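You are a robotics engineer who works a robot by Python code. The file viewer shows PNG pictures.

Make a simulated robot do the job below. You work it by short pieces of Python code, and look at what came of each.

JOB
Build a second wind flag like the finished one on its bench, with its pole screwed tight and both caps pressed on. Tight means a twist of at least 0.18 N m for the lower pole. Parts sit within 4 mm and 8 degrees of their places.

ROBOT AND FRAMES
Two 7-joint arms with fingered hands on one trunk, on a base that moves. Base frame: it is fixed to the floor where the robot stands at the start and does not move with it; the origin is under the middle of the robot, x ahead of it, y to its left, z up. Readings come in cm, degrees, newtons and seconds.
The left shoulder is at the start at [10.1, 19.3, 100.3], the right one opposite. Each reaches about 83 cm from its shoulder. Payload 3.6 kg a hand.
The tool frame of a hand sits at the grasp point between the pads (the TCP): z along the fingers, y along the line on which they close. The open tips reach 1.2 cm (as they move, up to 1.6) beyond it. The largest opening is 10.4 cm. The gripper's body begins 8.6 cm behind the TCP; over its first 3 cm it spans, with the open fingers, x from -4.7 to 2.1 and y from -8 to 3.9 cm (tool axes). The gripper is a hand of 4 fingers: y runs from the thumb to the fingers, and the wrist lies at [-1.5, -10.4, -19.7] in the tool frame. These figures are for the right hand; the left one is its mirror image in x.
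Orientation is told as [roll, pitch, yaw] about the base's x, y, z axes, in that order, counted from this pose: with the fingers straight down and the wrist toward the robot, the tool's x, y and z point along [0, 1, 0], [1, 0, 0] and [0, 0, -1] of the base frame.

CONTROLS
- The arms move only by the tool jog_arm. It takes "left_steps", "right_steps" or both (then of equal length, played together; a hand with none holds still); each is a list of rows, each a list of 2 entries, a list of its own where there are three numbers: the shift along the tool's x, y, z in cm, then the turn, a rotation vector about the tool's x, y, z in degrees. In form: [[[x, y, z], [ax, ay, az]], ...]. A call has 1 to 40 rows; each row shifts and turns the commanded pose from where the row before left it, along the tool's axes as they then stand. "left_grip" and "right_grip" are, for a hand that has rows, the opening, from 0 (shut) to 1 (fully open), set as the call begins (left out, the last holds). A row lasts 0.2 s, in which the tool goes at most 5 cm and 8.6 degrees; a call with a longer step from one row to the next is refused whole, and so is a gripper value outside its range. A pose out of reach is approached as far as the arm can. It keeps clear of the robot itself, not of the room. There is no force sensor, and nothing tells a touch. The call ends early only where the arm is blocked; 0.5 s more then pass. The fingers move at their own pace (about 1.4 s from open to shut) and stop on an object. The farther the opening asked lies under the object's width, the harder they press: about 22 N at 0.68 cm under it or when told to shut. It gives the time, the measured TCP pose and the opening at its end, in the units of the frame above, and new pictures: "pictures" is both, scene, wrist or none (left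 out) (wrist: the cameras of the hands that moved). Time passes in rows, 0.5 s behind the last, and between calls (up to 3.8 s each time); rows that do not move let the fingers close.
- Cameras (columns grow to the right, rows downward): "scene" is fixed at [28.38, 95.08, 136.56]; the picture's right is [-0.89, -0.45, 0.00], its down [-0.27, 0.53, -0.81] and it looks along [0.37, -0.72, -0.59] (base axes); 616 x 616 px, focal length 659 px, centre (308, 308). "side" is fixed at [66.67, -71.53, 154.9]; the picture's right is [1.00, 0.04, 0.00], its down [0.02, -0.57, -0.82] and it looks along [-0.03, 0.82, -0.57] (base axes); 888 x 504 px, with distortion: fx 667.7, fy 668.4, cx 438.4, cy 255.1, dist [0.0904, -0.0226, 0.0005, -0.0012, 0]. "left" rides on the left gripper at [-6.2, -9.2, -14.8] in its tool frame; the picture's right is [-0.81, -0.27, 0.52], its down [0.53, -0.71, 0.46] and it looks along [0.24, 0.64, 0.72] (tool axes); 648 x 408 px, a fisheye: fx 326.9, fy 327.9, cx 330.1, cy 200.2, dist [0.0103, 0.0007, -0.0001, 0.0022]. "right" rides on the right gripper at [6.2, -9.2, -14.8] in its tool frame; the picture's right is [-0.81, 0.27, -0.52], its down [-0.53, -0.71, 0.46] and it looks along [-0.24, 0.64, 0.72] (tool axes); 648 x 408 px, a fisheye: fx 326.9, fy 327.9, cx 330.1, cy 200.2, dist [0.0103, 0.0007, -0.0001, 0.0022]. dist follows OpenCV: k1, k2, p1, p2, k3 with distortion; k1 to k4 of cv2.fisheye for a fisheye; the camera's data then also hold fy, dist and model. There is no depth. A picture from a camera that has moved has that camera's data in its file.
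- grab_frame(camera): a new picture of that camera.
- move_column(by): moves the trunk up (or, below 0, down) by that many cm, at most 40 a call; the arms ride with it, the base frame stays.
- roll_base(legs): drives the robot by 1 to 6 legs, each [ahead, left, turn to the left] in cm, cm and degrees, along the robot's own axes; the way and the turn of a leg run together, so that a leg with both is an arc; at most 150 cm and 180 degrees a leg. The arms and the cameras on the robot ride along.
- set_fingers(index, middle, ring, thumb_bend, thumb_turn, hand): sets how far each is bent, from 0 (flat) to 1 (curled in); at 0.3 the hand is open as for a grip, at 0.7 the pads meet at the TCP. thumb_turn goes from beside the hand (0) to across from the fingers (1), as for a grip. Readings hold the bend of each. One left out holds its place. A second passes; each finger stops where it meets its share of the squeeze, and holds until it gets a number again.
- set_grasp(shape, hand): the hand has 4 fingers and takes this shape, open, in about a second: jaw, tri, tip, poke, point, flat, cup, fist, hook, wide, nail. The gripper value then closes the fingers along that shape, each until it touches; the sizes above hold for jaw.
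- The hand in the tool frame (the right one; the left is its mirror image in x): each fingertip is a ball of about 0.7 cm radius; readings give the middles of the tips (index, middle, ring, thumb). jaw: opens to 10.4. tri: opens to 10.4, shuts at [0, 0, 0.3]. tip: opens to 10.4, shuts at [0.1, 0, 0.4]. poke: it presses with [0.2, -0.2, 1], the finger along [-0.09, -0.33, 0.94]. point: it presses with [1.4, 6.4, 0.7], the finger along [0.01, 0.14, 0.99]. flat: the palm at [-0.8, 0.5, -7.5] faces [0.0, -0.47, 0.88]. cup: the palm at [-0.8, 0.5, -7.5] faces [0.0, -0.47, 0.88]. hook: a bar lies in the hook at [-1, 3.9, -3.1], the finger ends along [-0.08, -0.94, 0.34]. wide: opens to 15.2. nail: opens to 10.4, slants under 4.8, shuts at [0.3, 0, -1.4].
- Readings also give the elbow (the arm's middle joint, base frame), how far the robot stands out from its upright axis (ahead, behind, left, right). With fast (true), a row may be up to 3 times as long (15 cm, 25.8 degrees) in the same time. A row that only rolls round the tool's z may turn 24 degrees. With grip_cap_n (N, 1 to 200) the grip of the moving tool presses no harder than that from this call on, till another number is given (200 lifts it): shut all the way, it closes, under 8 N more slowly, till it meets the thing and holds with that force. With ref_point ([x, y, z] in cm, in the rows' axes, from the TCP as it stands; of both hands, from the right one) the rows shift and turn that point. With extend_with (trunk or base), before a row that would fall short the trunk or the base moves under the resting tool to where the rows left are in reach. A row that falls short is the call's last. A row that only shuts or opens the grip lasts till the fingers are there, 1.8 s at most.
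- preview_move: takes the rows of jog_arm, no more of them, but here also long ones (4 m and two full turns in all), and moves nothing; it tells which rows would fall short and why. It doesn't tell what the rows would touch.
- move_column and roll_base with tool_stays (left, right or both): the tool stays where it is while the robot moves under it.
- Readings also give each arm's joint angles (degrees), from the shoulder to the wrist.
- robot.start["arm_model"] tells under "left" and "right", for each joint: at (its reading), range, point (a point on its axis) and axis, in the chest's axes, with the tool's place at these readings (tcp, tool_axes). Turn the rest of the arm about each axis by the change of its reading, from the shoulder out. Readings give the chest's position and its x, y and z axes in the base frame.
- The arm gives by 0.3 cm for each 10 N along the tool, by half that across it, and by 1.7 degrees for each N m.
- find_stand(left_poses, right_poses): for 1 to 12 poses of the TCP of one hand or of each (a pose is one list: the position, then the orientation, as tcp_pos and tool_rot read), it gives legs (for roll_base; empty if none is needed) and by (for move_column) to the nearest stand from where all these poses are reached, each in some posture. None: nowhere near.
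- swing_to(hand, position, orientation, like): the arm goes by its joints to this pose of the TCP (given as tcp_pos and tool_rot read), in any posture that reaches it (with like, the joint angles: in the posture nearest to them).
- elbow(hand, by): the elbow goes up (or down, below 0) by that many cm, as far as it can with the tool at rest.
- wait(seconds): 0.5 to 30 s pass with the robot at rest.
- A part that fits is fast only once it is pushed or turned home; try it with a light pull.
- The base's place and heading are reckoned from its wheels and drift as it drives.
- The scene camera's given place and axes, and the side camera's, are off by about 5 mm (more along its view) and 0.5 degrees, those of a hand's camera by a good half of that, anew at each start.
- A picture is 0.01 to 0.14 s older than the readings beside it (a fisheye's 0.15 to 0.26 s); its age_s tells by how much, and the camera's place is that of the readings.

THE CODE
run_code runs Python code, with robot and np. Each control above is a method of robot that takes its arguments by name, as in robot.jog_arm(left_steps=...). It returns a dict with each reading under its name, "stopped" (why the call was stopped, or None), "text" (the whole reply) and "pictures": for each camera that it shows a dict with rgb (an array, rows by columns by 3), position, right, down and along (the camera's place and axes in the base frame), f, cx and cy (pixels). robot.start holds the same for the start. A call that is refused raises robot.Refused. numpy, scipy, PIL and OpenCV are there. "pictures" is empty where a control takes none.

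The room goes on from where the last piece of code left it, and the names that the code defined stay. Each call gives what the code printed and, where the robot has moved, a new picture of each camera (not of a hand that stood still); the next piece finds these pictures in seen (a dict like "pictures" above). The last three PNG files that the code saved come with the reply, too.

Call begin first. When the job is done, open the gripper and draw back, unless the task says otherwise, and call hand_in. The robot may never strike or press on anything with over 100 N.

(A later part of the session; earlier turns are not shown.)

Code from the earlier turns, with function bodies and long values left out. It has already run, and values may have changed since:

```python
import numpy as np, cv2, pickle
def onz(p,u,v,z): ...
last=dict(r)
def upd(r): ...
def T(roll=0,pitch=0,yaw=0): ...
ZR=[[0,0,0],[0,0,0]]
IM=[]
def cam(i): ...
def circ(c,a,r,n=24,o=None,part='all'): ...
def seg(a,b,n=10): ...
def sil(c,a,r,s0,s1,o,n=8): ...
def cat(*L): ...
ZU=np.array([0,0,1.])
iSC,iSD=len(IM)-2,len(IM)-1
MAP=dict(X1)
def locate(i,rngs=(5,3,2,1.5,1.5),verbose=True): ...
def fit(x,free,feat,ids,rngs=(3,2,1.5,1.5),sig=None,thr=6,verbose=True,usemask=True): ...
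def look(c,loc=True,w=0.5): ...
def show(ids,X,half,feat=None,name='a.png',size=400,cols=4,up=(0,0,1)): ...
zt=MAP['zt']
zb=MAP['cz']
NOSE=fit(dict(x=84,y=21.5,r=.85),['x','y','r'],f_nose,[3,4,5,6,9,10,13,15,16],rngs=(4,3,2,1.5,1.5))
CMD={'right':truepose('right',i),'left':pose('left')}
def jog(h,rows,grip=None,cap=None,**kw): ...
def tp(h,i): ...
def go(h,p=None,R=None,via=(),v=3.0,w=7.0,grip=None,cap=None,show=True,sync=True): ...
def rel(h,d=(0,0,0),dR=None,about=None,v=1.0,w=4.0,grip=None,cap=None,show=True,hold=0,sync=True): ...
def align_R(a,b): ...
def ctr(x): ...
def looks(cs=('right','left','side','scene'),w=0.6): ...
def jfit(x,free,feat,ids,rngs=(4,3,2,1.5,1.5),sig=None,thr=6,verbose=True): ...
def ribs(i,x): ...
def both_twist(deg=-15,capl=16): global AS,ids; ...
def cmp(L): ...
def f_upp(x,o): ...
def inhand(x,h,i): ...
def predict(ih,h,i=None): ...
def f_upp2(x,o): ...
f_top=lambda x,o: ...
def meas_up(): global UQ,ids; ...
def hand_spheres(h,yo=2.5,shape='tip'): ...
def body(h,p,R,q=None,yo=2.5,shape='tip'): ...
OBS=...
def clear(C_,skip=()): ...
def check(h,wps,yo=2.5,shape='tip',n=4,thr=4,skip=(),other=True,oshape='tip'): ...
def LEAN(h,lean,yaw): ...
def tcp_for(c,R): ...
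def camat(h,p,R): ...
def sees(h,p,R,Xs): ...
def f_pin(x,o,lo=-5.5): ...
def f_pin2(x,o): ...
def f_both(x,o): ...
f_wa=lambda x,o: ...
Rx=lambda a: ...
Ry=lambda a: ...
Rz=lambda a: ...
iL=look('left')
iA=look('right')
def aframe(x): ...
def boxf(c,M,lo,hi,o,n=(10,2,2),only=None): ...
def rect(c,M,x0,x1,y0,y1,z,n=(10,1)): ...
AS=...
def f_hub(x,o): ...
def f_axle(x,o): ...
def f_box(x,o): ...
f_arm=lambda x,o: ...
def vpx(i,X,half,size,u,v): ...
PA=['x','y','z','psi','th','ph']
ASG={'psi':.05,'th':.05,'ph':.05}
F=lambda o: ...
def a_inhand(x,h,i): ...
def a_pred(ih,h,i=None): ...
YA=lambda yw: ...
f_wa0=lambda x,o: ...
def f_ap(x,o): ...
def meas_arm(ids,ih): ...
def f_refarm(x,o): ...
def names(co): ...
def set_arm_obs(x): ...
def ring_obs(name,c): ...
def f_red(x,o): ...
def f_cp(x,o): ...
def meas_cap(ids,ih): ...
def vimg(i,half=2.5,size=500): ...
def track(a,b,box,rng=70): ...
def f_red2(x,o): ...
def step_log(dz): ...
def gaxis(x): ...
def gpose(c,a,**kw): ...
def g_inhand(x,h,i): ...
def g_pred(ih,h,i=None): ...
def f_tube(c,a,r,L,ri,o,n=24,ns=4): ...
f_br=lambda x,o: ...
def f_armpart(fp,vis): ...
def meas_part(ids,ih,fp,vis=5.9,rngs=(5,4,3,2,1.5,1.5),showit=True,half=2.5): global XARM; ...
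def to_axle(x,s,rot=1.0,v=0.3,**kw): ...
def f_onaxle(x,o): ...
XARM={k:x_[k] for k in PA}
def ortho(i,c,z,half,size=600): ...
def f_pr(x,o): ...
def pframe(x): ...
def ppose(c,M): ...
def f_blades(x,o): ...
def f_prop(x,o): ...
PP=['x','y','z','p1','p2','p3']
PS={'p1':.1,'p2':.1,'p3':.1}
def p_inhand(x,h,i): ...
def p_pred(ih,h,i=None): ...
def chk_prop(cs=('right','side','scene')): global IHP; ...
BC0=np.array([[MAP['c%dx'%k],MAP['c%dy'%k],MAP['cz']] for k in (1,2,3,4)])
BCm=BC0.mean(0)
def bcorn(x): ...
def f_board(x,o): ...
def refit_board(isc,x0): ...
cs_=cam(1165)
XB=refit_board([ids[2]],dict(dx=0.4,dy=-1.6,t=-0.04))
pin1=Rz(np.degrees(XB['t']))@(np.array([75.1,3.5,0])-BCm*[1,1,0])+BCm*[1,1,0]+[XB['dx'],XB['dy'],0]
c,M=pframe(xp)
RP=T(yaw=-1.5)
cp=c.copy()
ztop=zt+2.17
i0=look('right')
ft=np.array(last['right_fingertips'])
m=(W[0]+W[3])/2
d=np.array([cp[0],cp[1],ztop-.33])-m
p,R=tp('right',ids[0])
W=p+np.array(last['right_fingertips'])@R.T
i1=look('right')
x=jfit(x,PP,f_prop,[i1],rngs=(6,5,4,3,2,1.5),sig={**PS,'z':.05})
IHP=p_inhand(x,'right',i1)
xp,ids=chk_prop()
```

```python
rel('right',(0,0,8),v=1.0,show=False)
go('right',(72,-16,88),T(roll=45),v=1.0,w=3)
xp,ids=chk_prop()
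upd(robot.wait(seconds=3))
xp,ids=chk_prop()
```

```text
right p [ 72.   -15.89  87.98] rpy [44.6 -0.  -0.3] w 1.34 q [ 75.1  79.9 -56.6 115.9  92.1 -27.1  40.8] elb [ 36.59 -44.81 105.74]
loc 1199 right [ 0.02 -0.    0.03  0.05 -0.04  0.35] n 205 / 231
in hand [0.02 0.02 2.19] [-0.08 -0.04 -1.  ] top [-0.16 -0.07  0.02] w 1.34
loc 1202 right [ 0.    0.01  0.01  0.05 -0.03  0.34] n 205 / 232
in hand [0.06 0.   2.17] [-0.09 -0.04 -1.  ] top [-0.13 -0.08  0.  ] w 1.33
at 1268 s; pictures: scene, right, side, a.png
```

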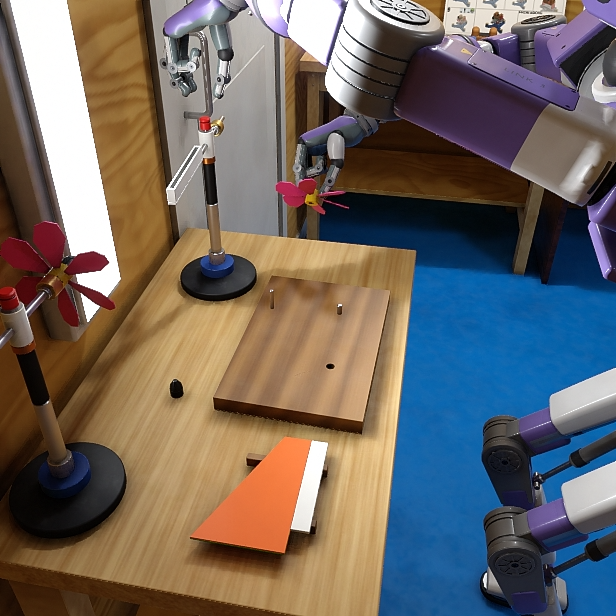

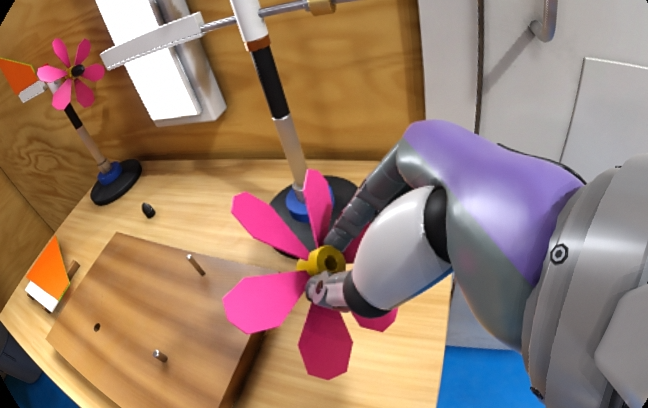

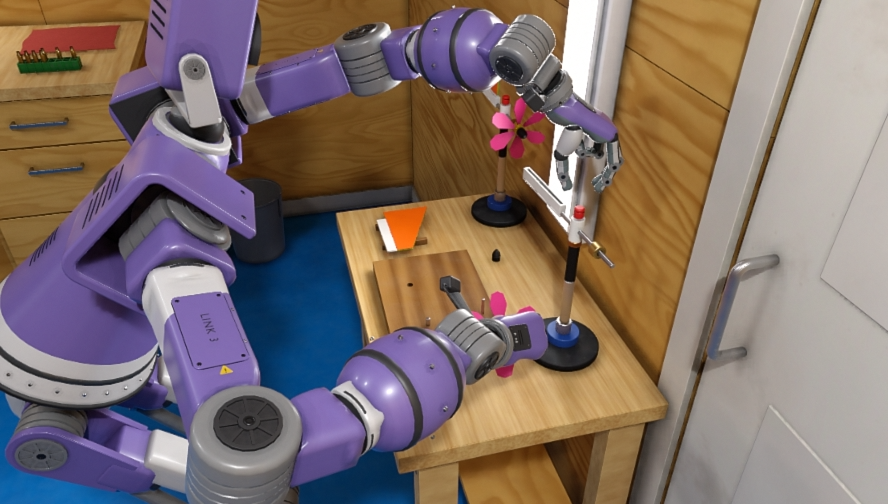

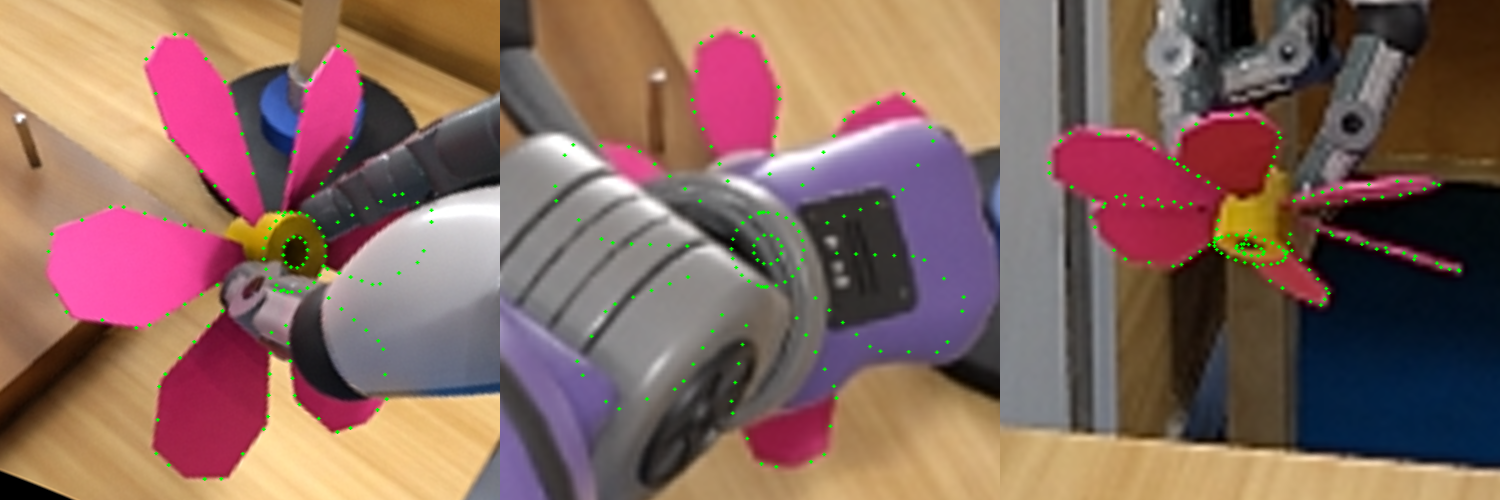

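```python
cB,MB=aframe(XARM); AXD=MB[:,0]; TIP=cB+AXD*AS['end']
Rf=Ry(10)@T(roll=90); Rf=align_R(Rf@IHP[1][:,2],AXD)@Rf
pf=TIP+AXD*1.8-Rf@IHP[0]
wps=[((77,-22,94),Ry(5)@T(roll=70)),(pf+[-3,-1,0],Rf),(pf,Rf)]
check('right',wps,yo=1.8,thr=5,oshape='tri')
go('right',pf,Rf,via=wps[:2],v=1.4,w=4)
def meas_prop(ids,ih,rngs=(6,5,4,3,2,1.5),half=7):
    global XARM
    x=p_pred(ih,'right',ids[0]); x.update({'a_'+k:XARM[k] for k in PA})
    def f(x,o):
        xa_={k:x['a_'+k] for k in PA}; c,M=aframe(xa_); a=M[:,0]; s1=min(AS['end']-.1,(ctr(x)-c)@a-.3)
        L=[f_prop(x,o),f_box(xa_,o),sil(c,M[:,2],1.108,-1.9,1.9,o,6),sil(c,a,AS['rr'],1.8,AS['c0']-.4,o,6),sil(c-M[:,2]*.04,a,1.08,5.6,7.05,o,4)]
        if s1>8: L.append(sil(c,a,AS['rr'],7.5,s1,o,10))
        return cat(*L)
    x=jfit(x,PP+['a_'+k for k in PA],f,ids,rngs=rngs,sig={**PS,'x':.2,'y':.2,'z':.2,'a_x':.1,'a_y':.1,'a_z':.05,'a_psi':.03,'a_th':.01,'a_ph':.01},verbose=False)
    XARM={k:x['a_'+k] for k in PA}; c,M=aframe(XARM); q=M.T@(ctr(x)-c); a=M.T@pframe(x)[1][:,2]
    ih=p_inhand(x,'right',ids[0])
    print('arm',c.round(2),'psi %.2f th %.2f'%(np.degrees(XARM['psi']),np.degrees(XARM['th'])),'| part s %.2f lat %.3f up %.3f | tilt lat %.1f up %.1f'%(q[0],q[1],q[2],np.degrees(a[1]),np.degrees(a[2])),'w',last['right_gripper_width'],'ih',ih[0],ih[1][:,2])
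    show(ids,ctr(x),half,lambda o:f(x,o),name='a.png',size=420,cols=4)
    return gpose(ctr(x),pframe(x)[1][:,2]),ih
ids=looks(); xg,IHP=meas_prop(ids,IHP)
```

```text
[ 77. -22.  94.] q [ 67.  72. -39.  89. 141. -44.   7.] err 0.03 {}
[ 84.81 -22.72  98.86] q [ 88.  52. -42.  55. 140. -68.  13.] err 0.01 {'axle': (3.1, 0), 'handle': (3.7, 4)}
[ 87.81 -21.72  98.86] q [ 95.  45. -44.  42. 137. -71.  10.] err 0.01 {'handle': (0.9, 4), 'axle': (2.5, 0), 'handle2': (3.1, 16), 'doorframe': (4.0, 2)}
right p [ 87.61 -21.48  98.78] rpy [85.1  9.8  5.9] w 1.35 q [ 94.7  46.1 -45.8  45.5 139.  -69.3  11.2] elb [ 51.52 -35.17 100.97]
loc 1205 right [ 0.09 -0.05 -0.12  0.09  0.04  0.17] n 95 / 104
loc 1206 left [ 0.11  0.11  0.15 -0.08  0.17  0.09] n 85 / 86
arm [86.66 -7.04 98.79] psi -85.92 th 0.00 | part s 12.49 lat -0.160 up -0.004 | tilt lat -0.4 up -0.6 w 1.4 ih [ 0.08 -0.01  2.16] [-0.1  -0.04 -0.99]
at 1273 s; pictures: scene, right, side, a.png
```

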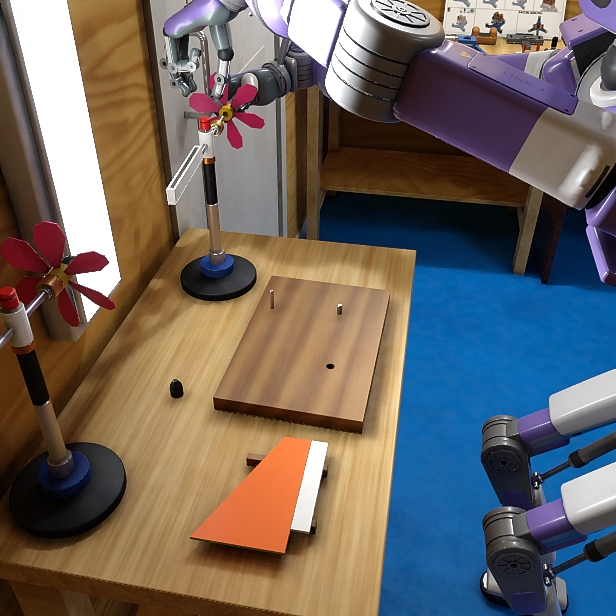

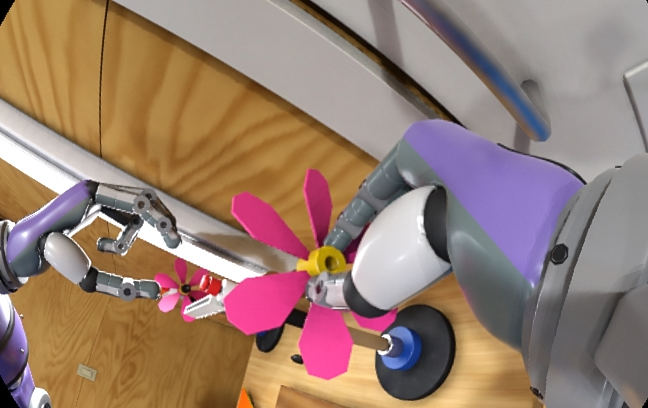

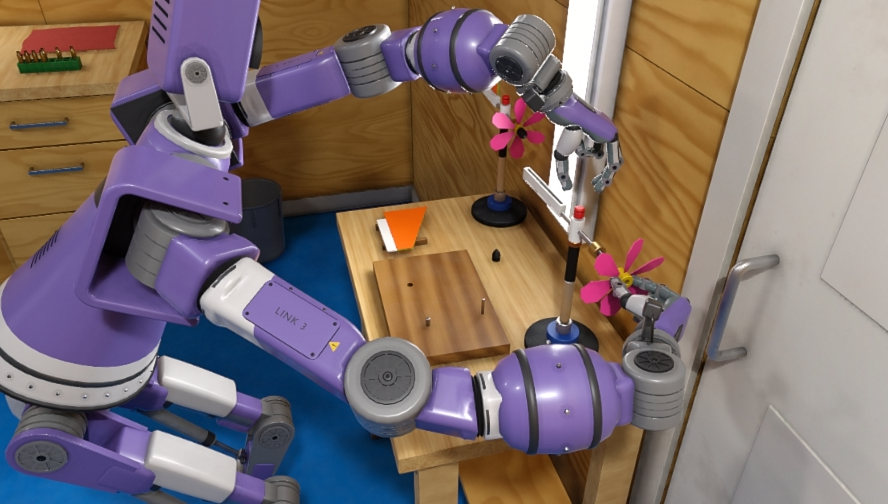

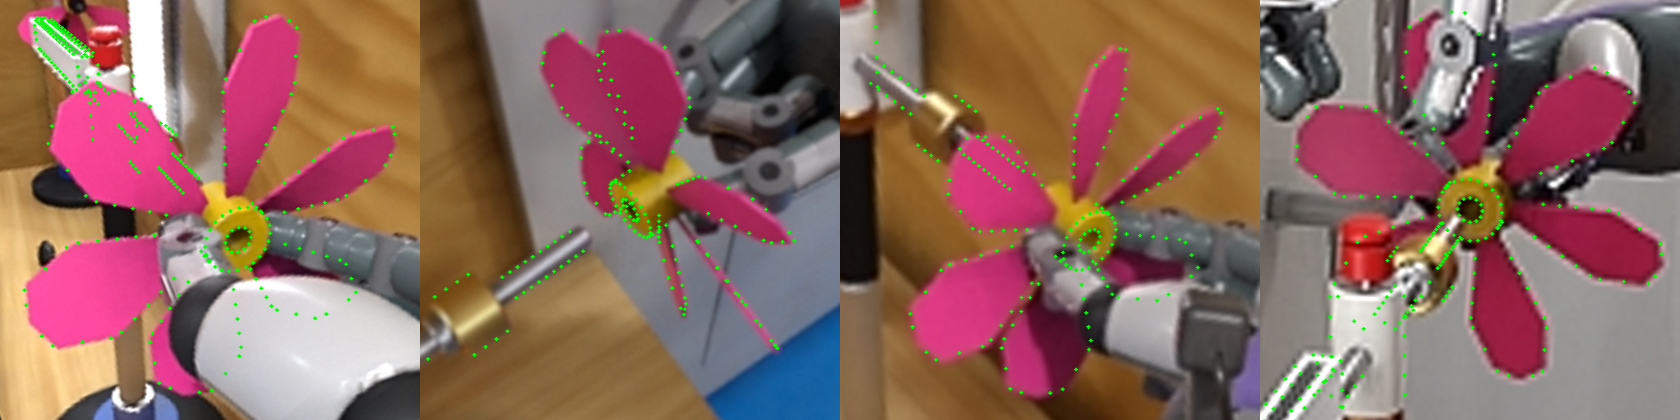

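```python
to_axle(xg,AS['end']+0.3)
ids=looks(); xg,IHP=meas_prop(ids,IHP,half=2.5)
```

```text
loc 1209 right [ 0.15 -0.12 -0.19  0.22  0.03  0.14] n 89 / 96
loc 1210 left [ 0.11  0.11  0.15 -0.08  0.17  0.09] n 83 / 86
arm [86.67 -7.05 98.77] psi -85.90 th -0.01 | part s 11.08 lat 0.044 up -0.023 | tilt lat 0.5 up 1.0 w 1.34 ih [-0.02  0.07  2.19] [-0.08 -0.03 -1.  ]
at 1275 s; pictures: scene, right, side, a.png
```

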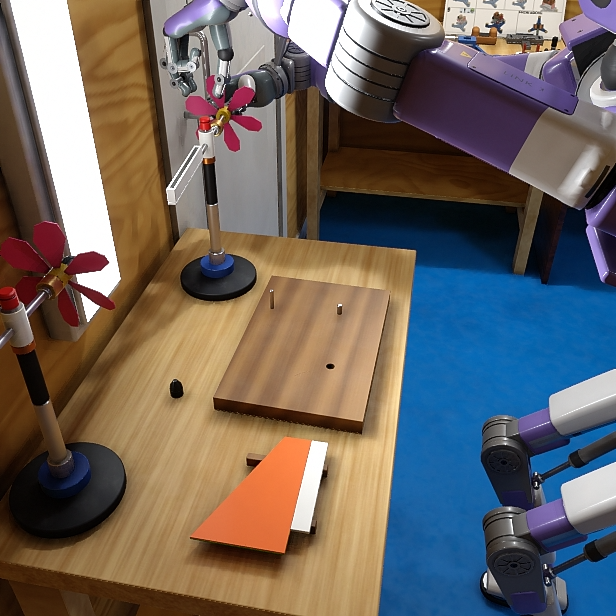

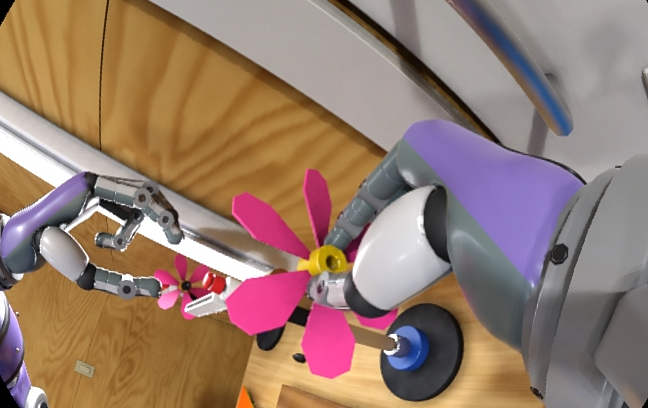

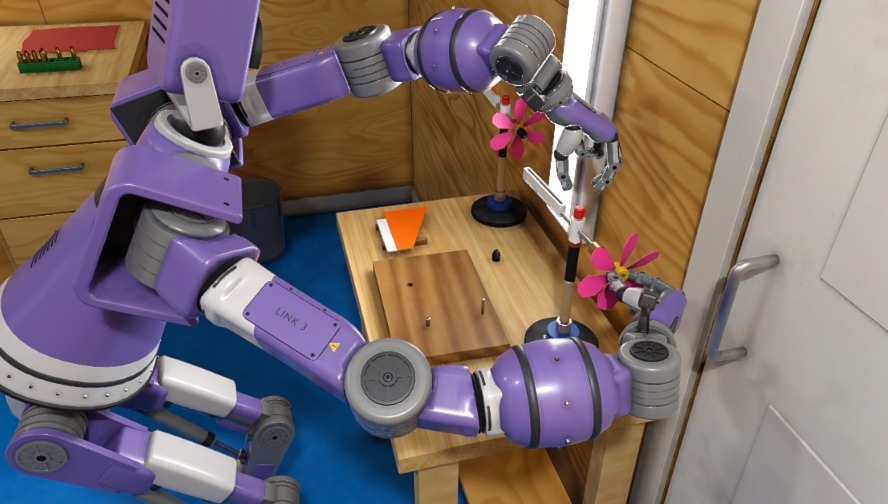

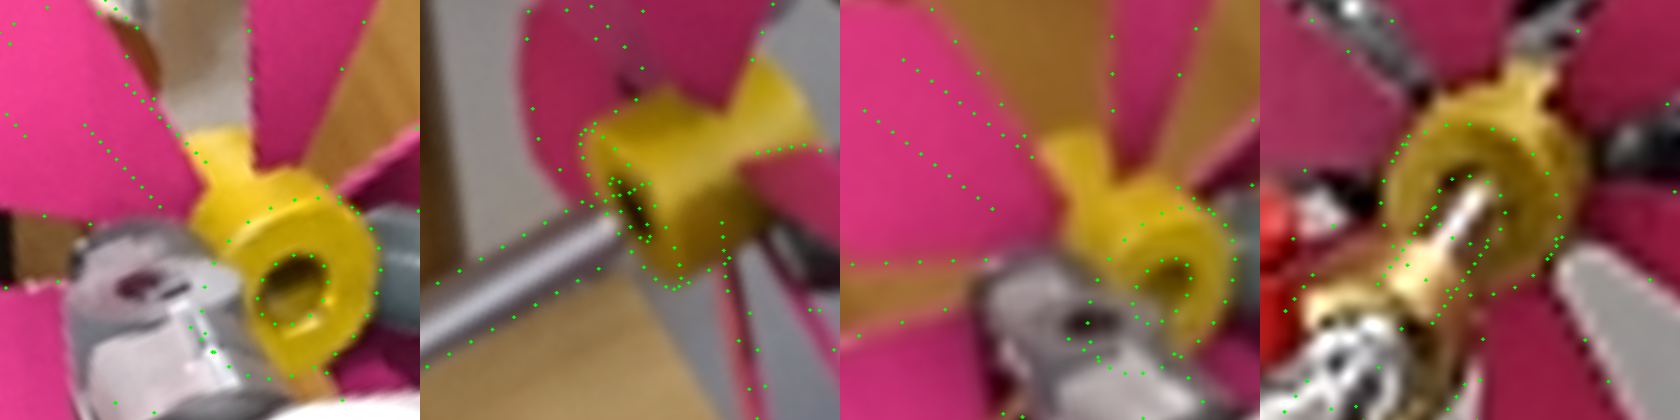

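```python
for s,v_ in ((10.3,0.1),(9.3,0.15),(8.2,0.2),(7.35,0.2)):
    to_axle(xg,s,rot=0.4,v=v_)
    ids=looks(); xg,IHP=meas_prop(ids,IHP,half=3)
    q=aframe(XARM)[1].T@(ctr(xg)-aframe(XARM)[0])
    if XARM['y']>-6.92 or q[0]>s+0.25: print('resistance'); break
```

```text
loc 1213 right [ 0.12 -0.03 -0.16  0.09  0.03  0.2 ] n 90 / 97
loc 1214 left [ 0.11  0.11  0.14 -0.07  0.17  0.1 ] n 83 / 86
arm [86.66 -7.06 98.8 ] psi -85.94 th -0.10 | part s 10.37 lat -0.015 up -0.005 | tilt lat 0.8 up 0.1 w 1.3 ih [0.01 0.03 2.18] [-0.09 -0.02 -1.  ]
loc 1217 right [ 0.08 -0.06 -0.12  0.09  0.01  0.19] n 99 / 109
loc 1218 left [ 0.1   0.11  0.14 -0.07  0.17  0.09] n 77 / 83
arm [86.65 -7.08 98.77] psi -85.18 th 0.18 | part s 9.25 lat 0.020 up -0.044 | tilt lat -0.1 up 0.9 w 1.45 ih [0.02 0.01 2.14] [-0.08 -0.02 -1.  ]
loc 1221 right [ 0.15 -0.1  -0.14  0.13  0.06  0.08] n 101 / 111
loc 1222 left [ 0.11  0.11  0.14 -0.06  0.17  0.1 ] n 81 / 86
arm [86.67 -7.04 98.78] psi -85.21 th -0.06 | part s 8.20 lat -0.023 up -0.035 | tilt lat 0.2 up -0.6 w 1.45 ih [0.04 0.   2.16] [-0.1  -0.01 -1.  ]
loc 1225 right [ 0.09 -0.08 -0.16  0.16 -0.02  0.21] n 99 / 109
loc 1226 left [ 0.11  0.11  0.15 -0.07  0.16  0.09] n 81 / 85
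arm [86.65 -7.06 98.8 ] psi -85.96 th -0.42 | part s 7.39 lat -0.020 up -0.007 | tilt lat 1.3 up -1.1 w 1.45 ih [ 0.03 -0.02  2.14] [-0.1 -0.  -1. ]
at 1285 s; pictures: scene, right, side, a.png
```

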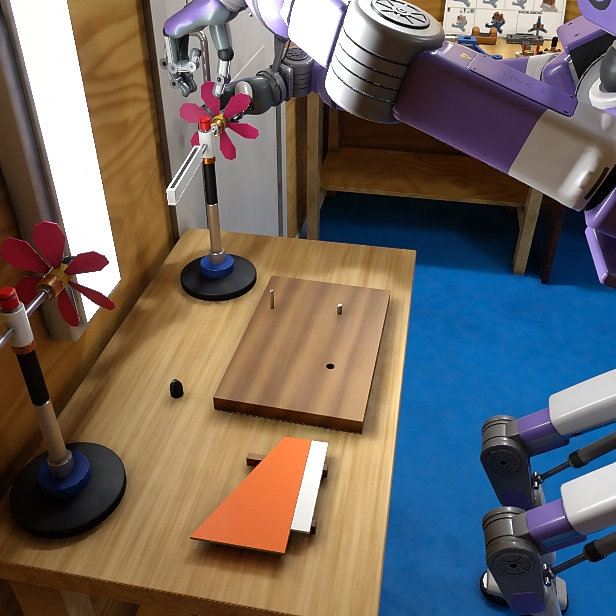

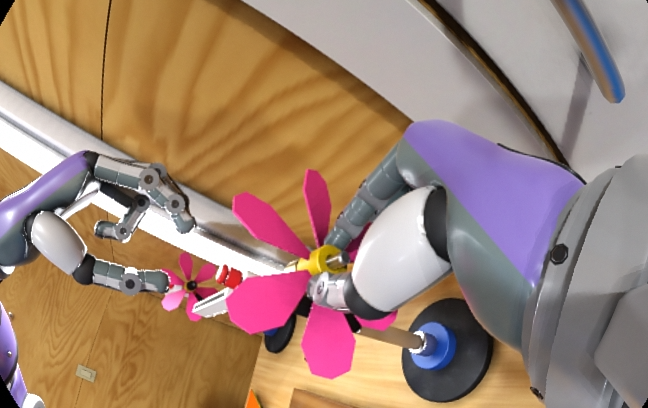

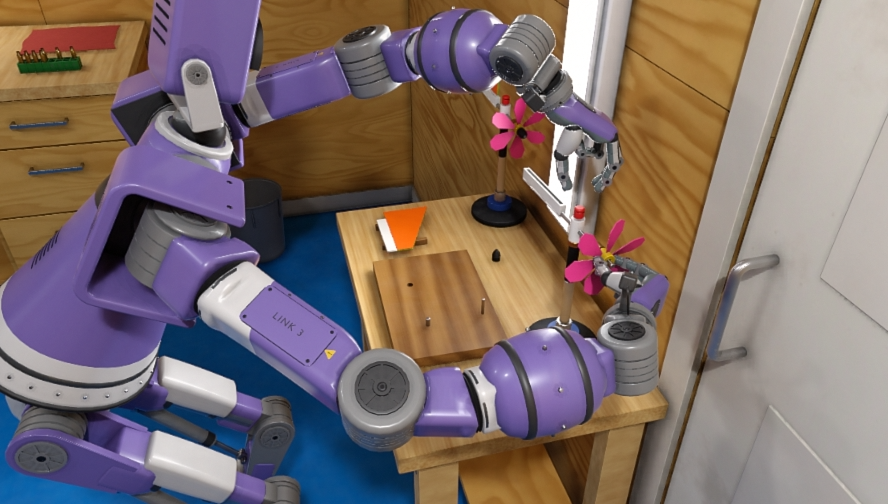

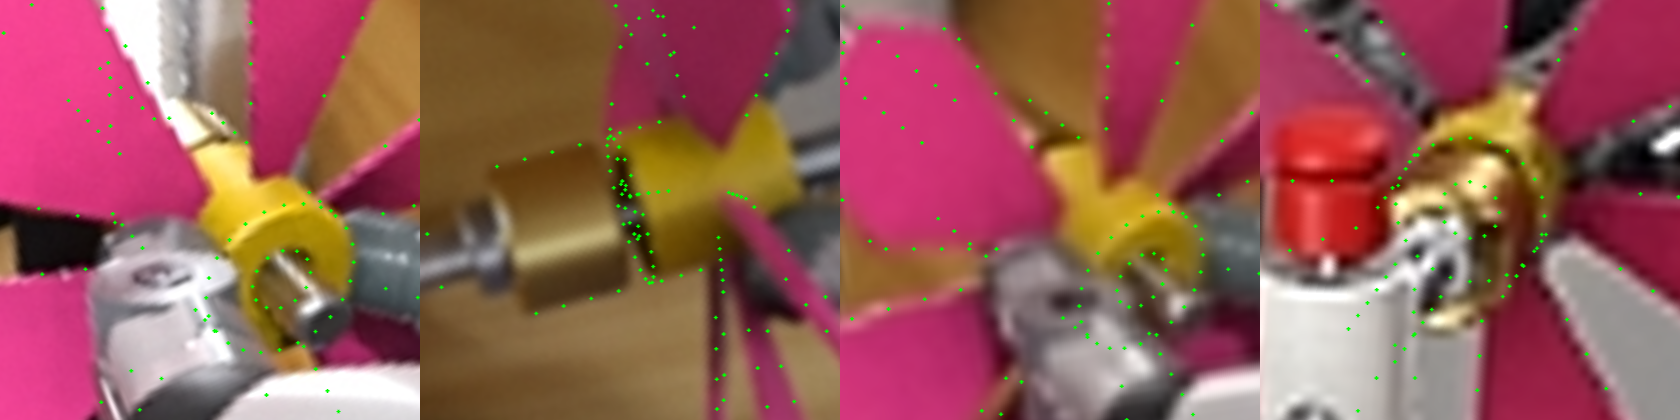

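```python
to_axle(xg,7.14,rot=0.3,v=0.1)
ids=looks(); xg,IHP=meas_prop(ids,IHP,half=3)
cB,MB=aframe(XARM)
rel('right',MB[:,0]*0.03,v=0.1,show=False,sync=False)
jog('right',[ZR],grip=0.27,cap=9); jog('right',[ZR]*2)
rel('right',MB[:,0]*3.8,v=0.5,show=False,sync=False)
rel('right',(-3,-1.5,0),v=1,show=False,sync=False)
upd(robot.wait(seconds=2))
ids=looks()
x_=jfit(dict(XARM,sb=5.55,sp=7.15,Lp=2.18),PA+['sb','sp'],f_onaxle,ids,sig=ASG); XARM={k:x_[k] for k in PA}; set_arm_obs(XARM)
show(ids,aframe(XARM)[0]+aframe(XARM)[1][:,0]*8,4.5,lambda o:f_onaxle(x_,o),name='b.png',size=420,cols=4)
```

```text
loc 1229 right [ 0.11 -0.1  -0.17  0.19 -0.03  0.18] n 95 / 105
loc 1230 left [ 0.11  0.11  0.16 -0.1   0.14  0.06] n 81 / 86
arm [86.64 -7.07 98.81] psi -85.98 th -0.90 | part s 7.13 lat 0.013 up -0.024 | tilt lat 0.7 up -2.2 w 1.56 ih [ 0.15 -0.09  2.12] [-0.12 -0.   -0.99]
loc 1233 right [ 0.1  -0.09 -0.16  0.08 -0.05  0.13] n 114 / 145
loc 1234 left [ 0.11  0.11  0.15 -0.08  0.17  0.09] n 83 / 86
{'x': 86.661, 'y': -7.054, 'z': 98.734, 'psi': -1.493, 'th': 0.003, 'ph': 0.0, 'sb': 5.634, 'sp': 7.13} sd 0.022 med 0.21 n 1242 / 1505
at 1295 s; pictures: scene, right, side, a.png, b.png
```

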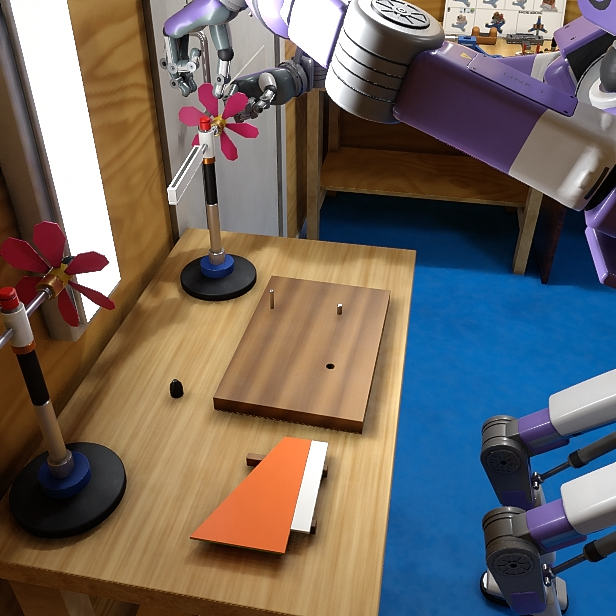

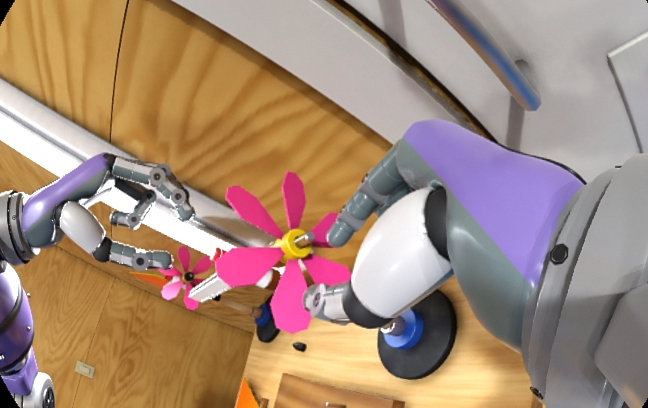

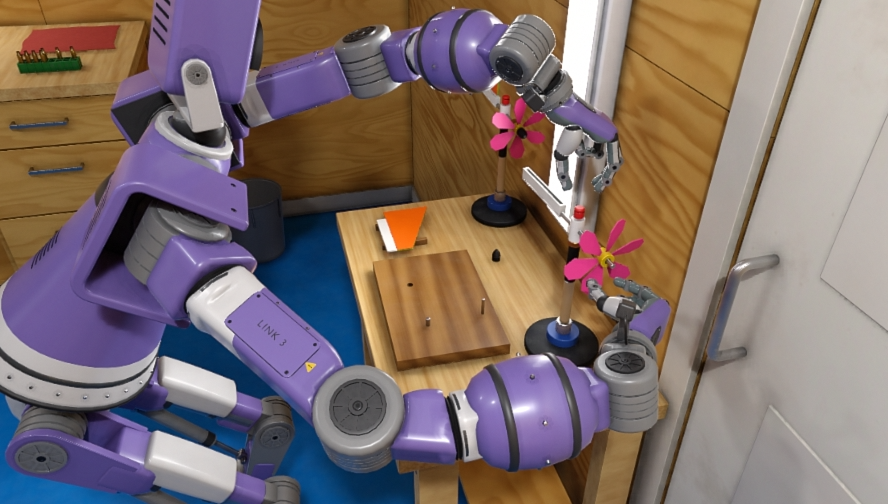

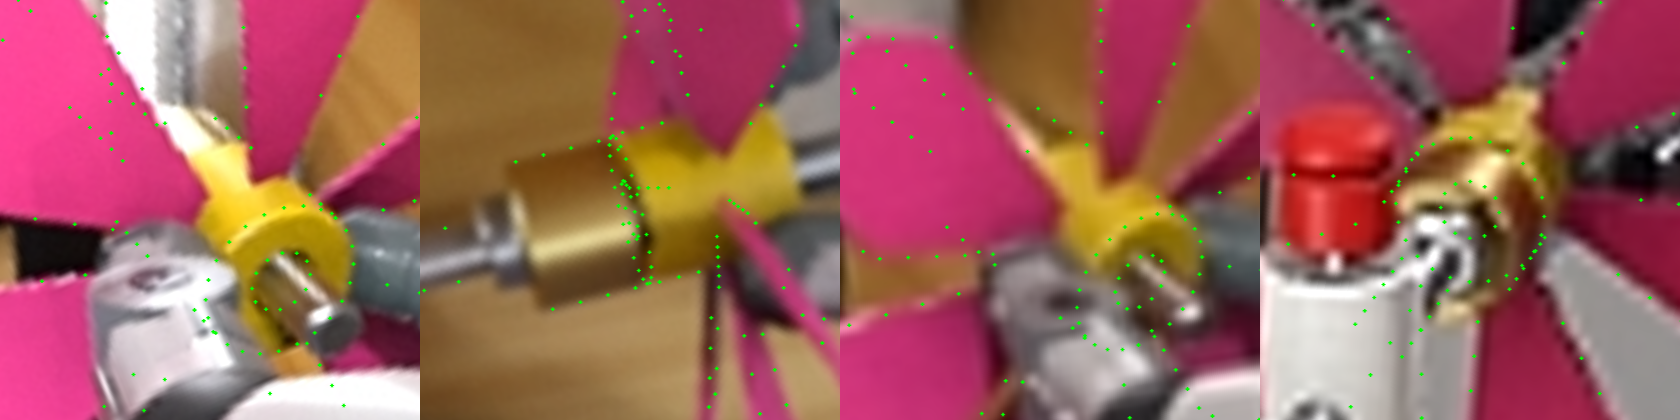

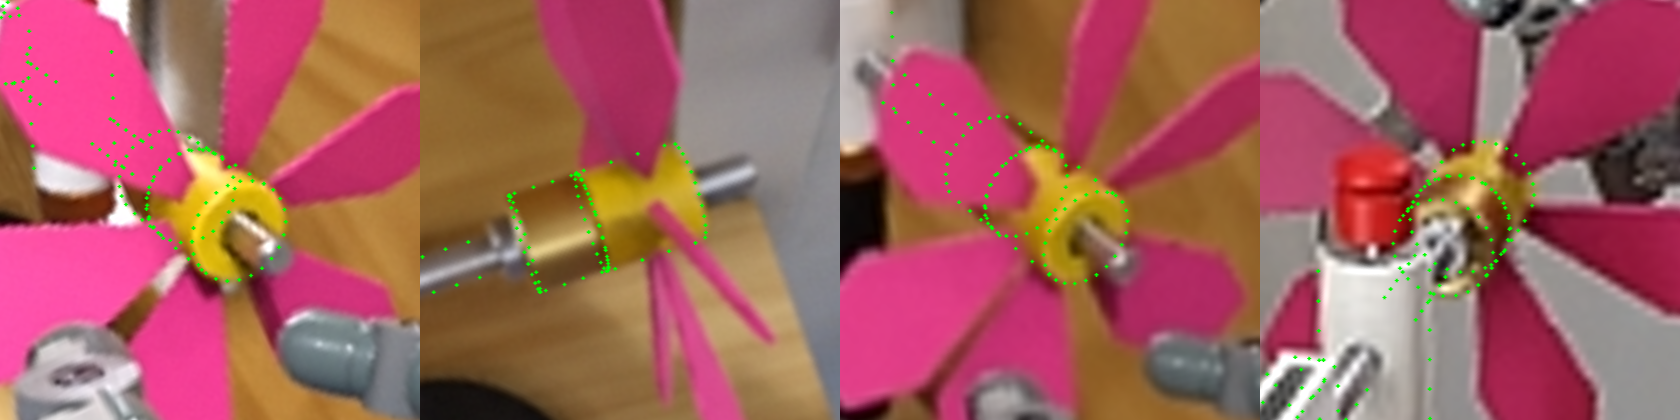

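```python
cB,MB=aframe(XARM)
def prop_obs():
    c,M=aframe(XARM); b=c+M[:,0]*8.35
    for k in range(8):
        a0,a1=k*np.pi/4,(k+1)*np.pi/4
        OBS['mp%d'%k]=('cap',list(b+5.7*(M[:,1]*np.cos(a0)+M[:,2]*np.sin(a0))),list(b+5.7*(M[:,1]*np.cos(a1)+M[:,2]*np.sin(a1))),1.0)
prop_obs()
for k in range(6): OBS.pop('rp%d'%k)
for k in range(8):
    a0,a1=k*np.pi/4,(k+1)*np.pi/4
    OBS['rp%d'%k]=('cap',[90.87+5.7*np.cos(a0),30.9,98.85+5.7*np.sin(a0)],[90.87+5.7*np.cos(a1),30.9,98.85+5.7*np.sin(a1)],1.0)
RN=T(yaw=20)
wps=[((77,-23,97),CMD['right'][1]),((72,-19,92),Ry(5)@T(roll=45)),((70,-6,88),T(roll=5,yaw=10)),((76,14,85),RN),((84.1,21.3,80),RN),((84.1,21.3,75.3),RN)]
check('right',wps,yo=2.4,shape='tri',thr=4.5,oshape='tri')
```

```text
[ 77. -23.  97.] q [ 70.  68. -38.  80. 152. -56.   9.] err 0.01 {'axle': (3.0, 0), 'mp3': (4.4, 0), 'mp4': (4.3, 0)}
[ 72. -19.  92.] q [ 75.  82. -46. 112. 105. -41.  35.] err 0.02 {}
[70. -6. 88.] q [ 93.  51. -61. 131.  48. -84.  62.] err 0.02 {'mp4': (4.4, 2)}
[76. 14. 85.] q [100.  13. -73.  98.  38. -84.  58.] err 0.01 {}
[84.1 21.3 80. ] q [102.  -6. -75.  59.  37. -66.  47.] err 0.01 {'board': (4.1, 5), 'nose': (2.6, 0), 'tail': (4.2, 22)}
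[84.1 21.3 75.3] q [ 98.  -8. -78.  54.  35. -60.  47.] err 0.00 {'table': (0.1, 0), 'board': (1.6, 6), 'nose': (0.8, 5), 'tail': (4.2, 22)}
at 1295 s; pictures: none, as the robot has not moved
```

```python
go('right',*wps[2],via=wps[:2],v=2,w=6)
upd(robot.set_grasp(shape='tri',hand='right')); jog('right',[ZR],grip=0.3,cap=10)
go('right',(84.15,21.35,79),RN,via=[wps[3],((83,20.5,81),RN)],v=1.5,w=5)
ids=looks(('right','side','scene')); p,R=tp('right',ids[0]); W=p+np.array(last['right_fingertips'])@R.T; print(W)
NS=dict(r=.85,L1=1.3,r2=.62,L2=2.0,r3=.25,L3=2.62)
def f_ns(x,o):
    s={**NS,**x}; c=ctr(x); a=gaxis(x); d=o-c; h=d@a; dp=d-a*h; dp/=np.linalg.norm(dp); t=np.cross(a,dp)
    L=[sil(c,a,s['r'],.08,s['L1'],o,6),circ(c,a,s['r']-.02,20,o,'near' if h>0 else 'all')]
    ang=np.degrees(np.arccos(abs(h)/np.linalg.norm(d)))
    if ang>50:
        for sg in (1,-1): L+=[seg(c+a*s['L1']+sg*t*s['r'],c+a*s['L2']+sg*t*s['r2'],3),seg(c+a*s['L2']+sg*t*s['r2'],c+a*s['L3']+sg*t*s['r3'],3)]
    return cat(*L)
xn=fit(gpose((NOSE['x'],NOSE['y'],zt),ZU,**NS),['x','y','r','r2','r3'],f_ns,[ids[1],ids[2],iSD,iSC,iL,iA,1120],rngs=(3,2,1.5,1),sig={'r2':.1,'r3':.1})
show(ids+[1120],np.array([84.09,21.33,75.5]),2.5,[W,lambda o:f_ns(xn,o)],name='a.png',size=420,cols=4)
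```

```text
right p [70.02 -5.79 87.55] rpy [ 4.3 -0.1  9.9] w 2.79 q [ 87.7  48.2 -55.9 130.3  45.6 -87.2  59.9] elb [ 49.44 -35.87  98.78]
right p [84.17 21.32 78.57] rpy [-0.5  0.  19.9] w 3.14 q [103.9  -6.9 -81.6  56.7  40.9 -62.6  49.7] elb [ 59.14  -7.58 100.46]
loc 1237 right [ 0.01  0.05 -0.05 -0.19 -0.08  0.24] n 100 / 122
right true [84.2  21.32 78.59] [-0.2   0.22 19.79] true-cmd [ 0.06 -0.03 -0.41] [-0.26  0.14 -0.21]
[[85.95 22.99 78.2 ]
 [86.65 21.18 78.16]
 [84.44 18.68 84.07]
 [81.92 20.48 78.27]]
{'x': 84.091, 'y': 21.319, 'r': 0.863, 'r2': 0.684, 'r3': 0.231} sd [0.008, 0.009, 0.007, 0.024, 0.04] med 0.12 n 201 / 201
at 1309 s; pictures: scene, right, side, a.png
```

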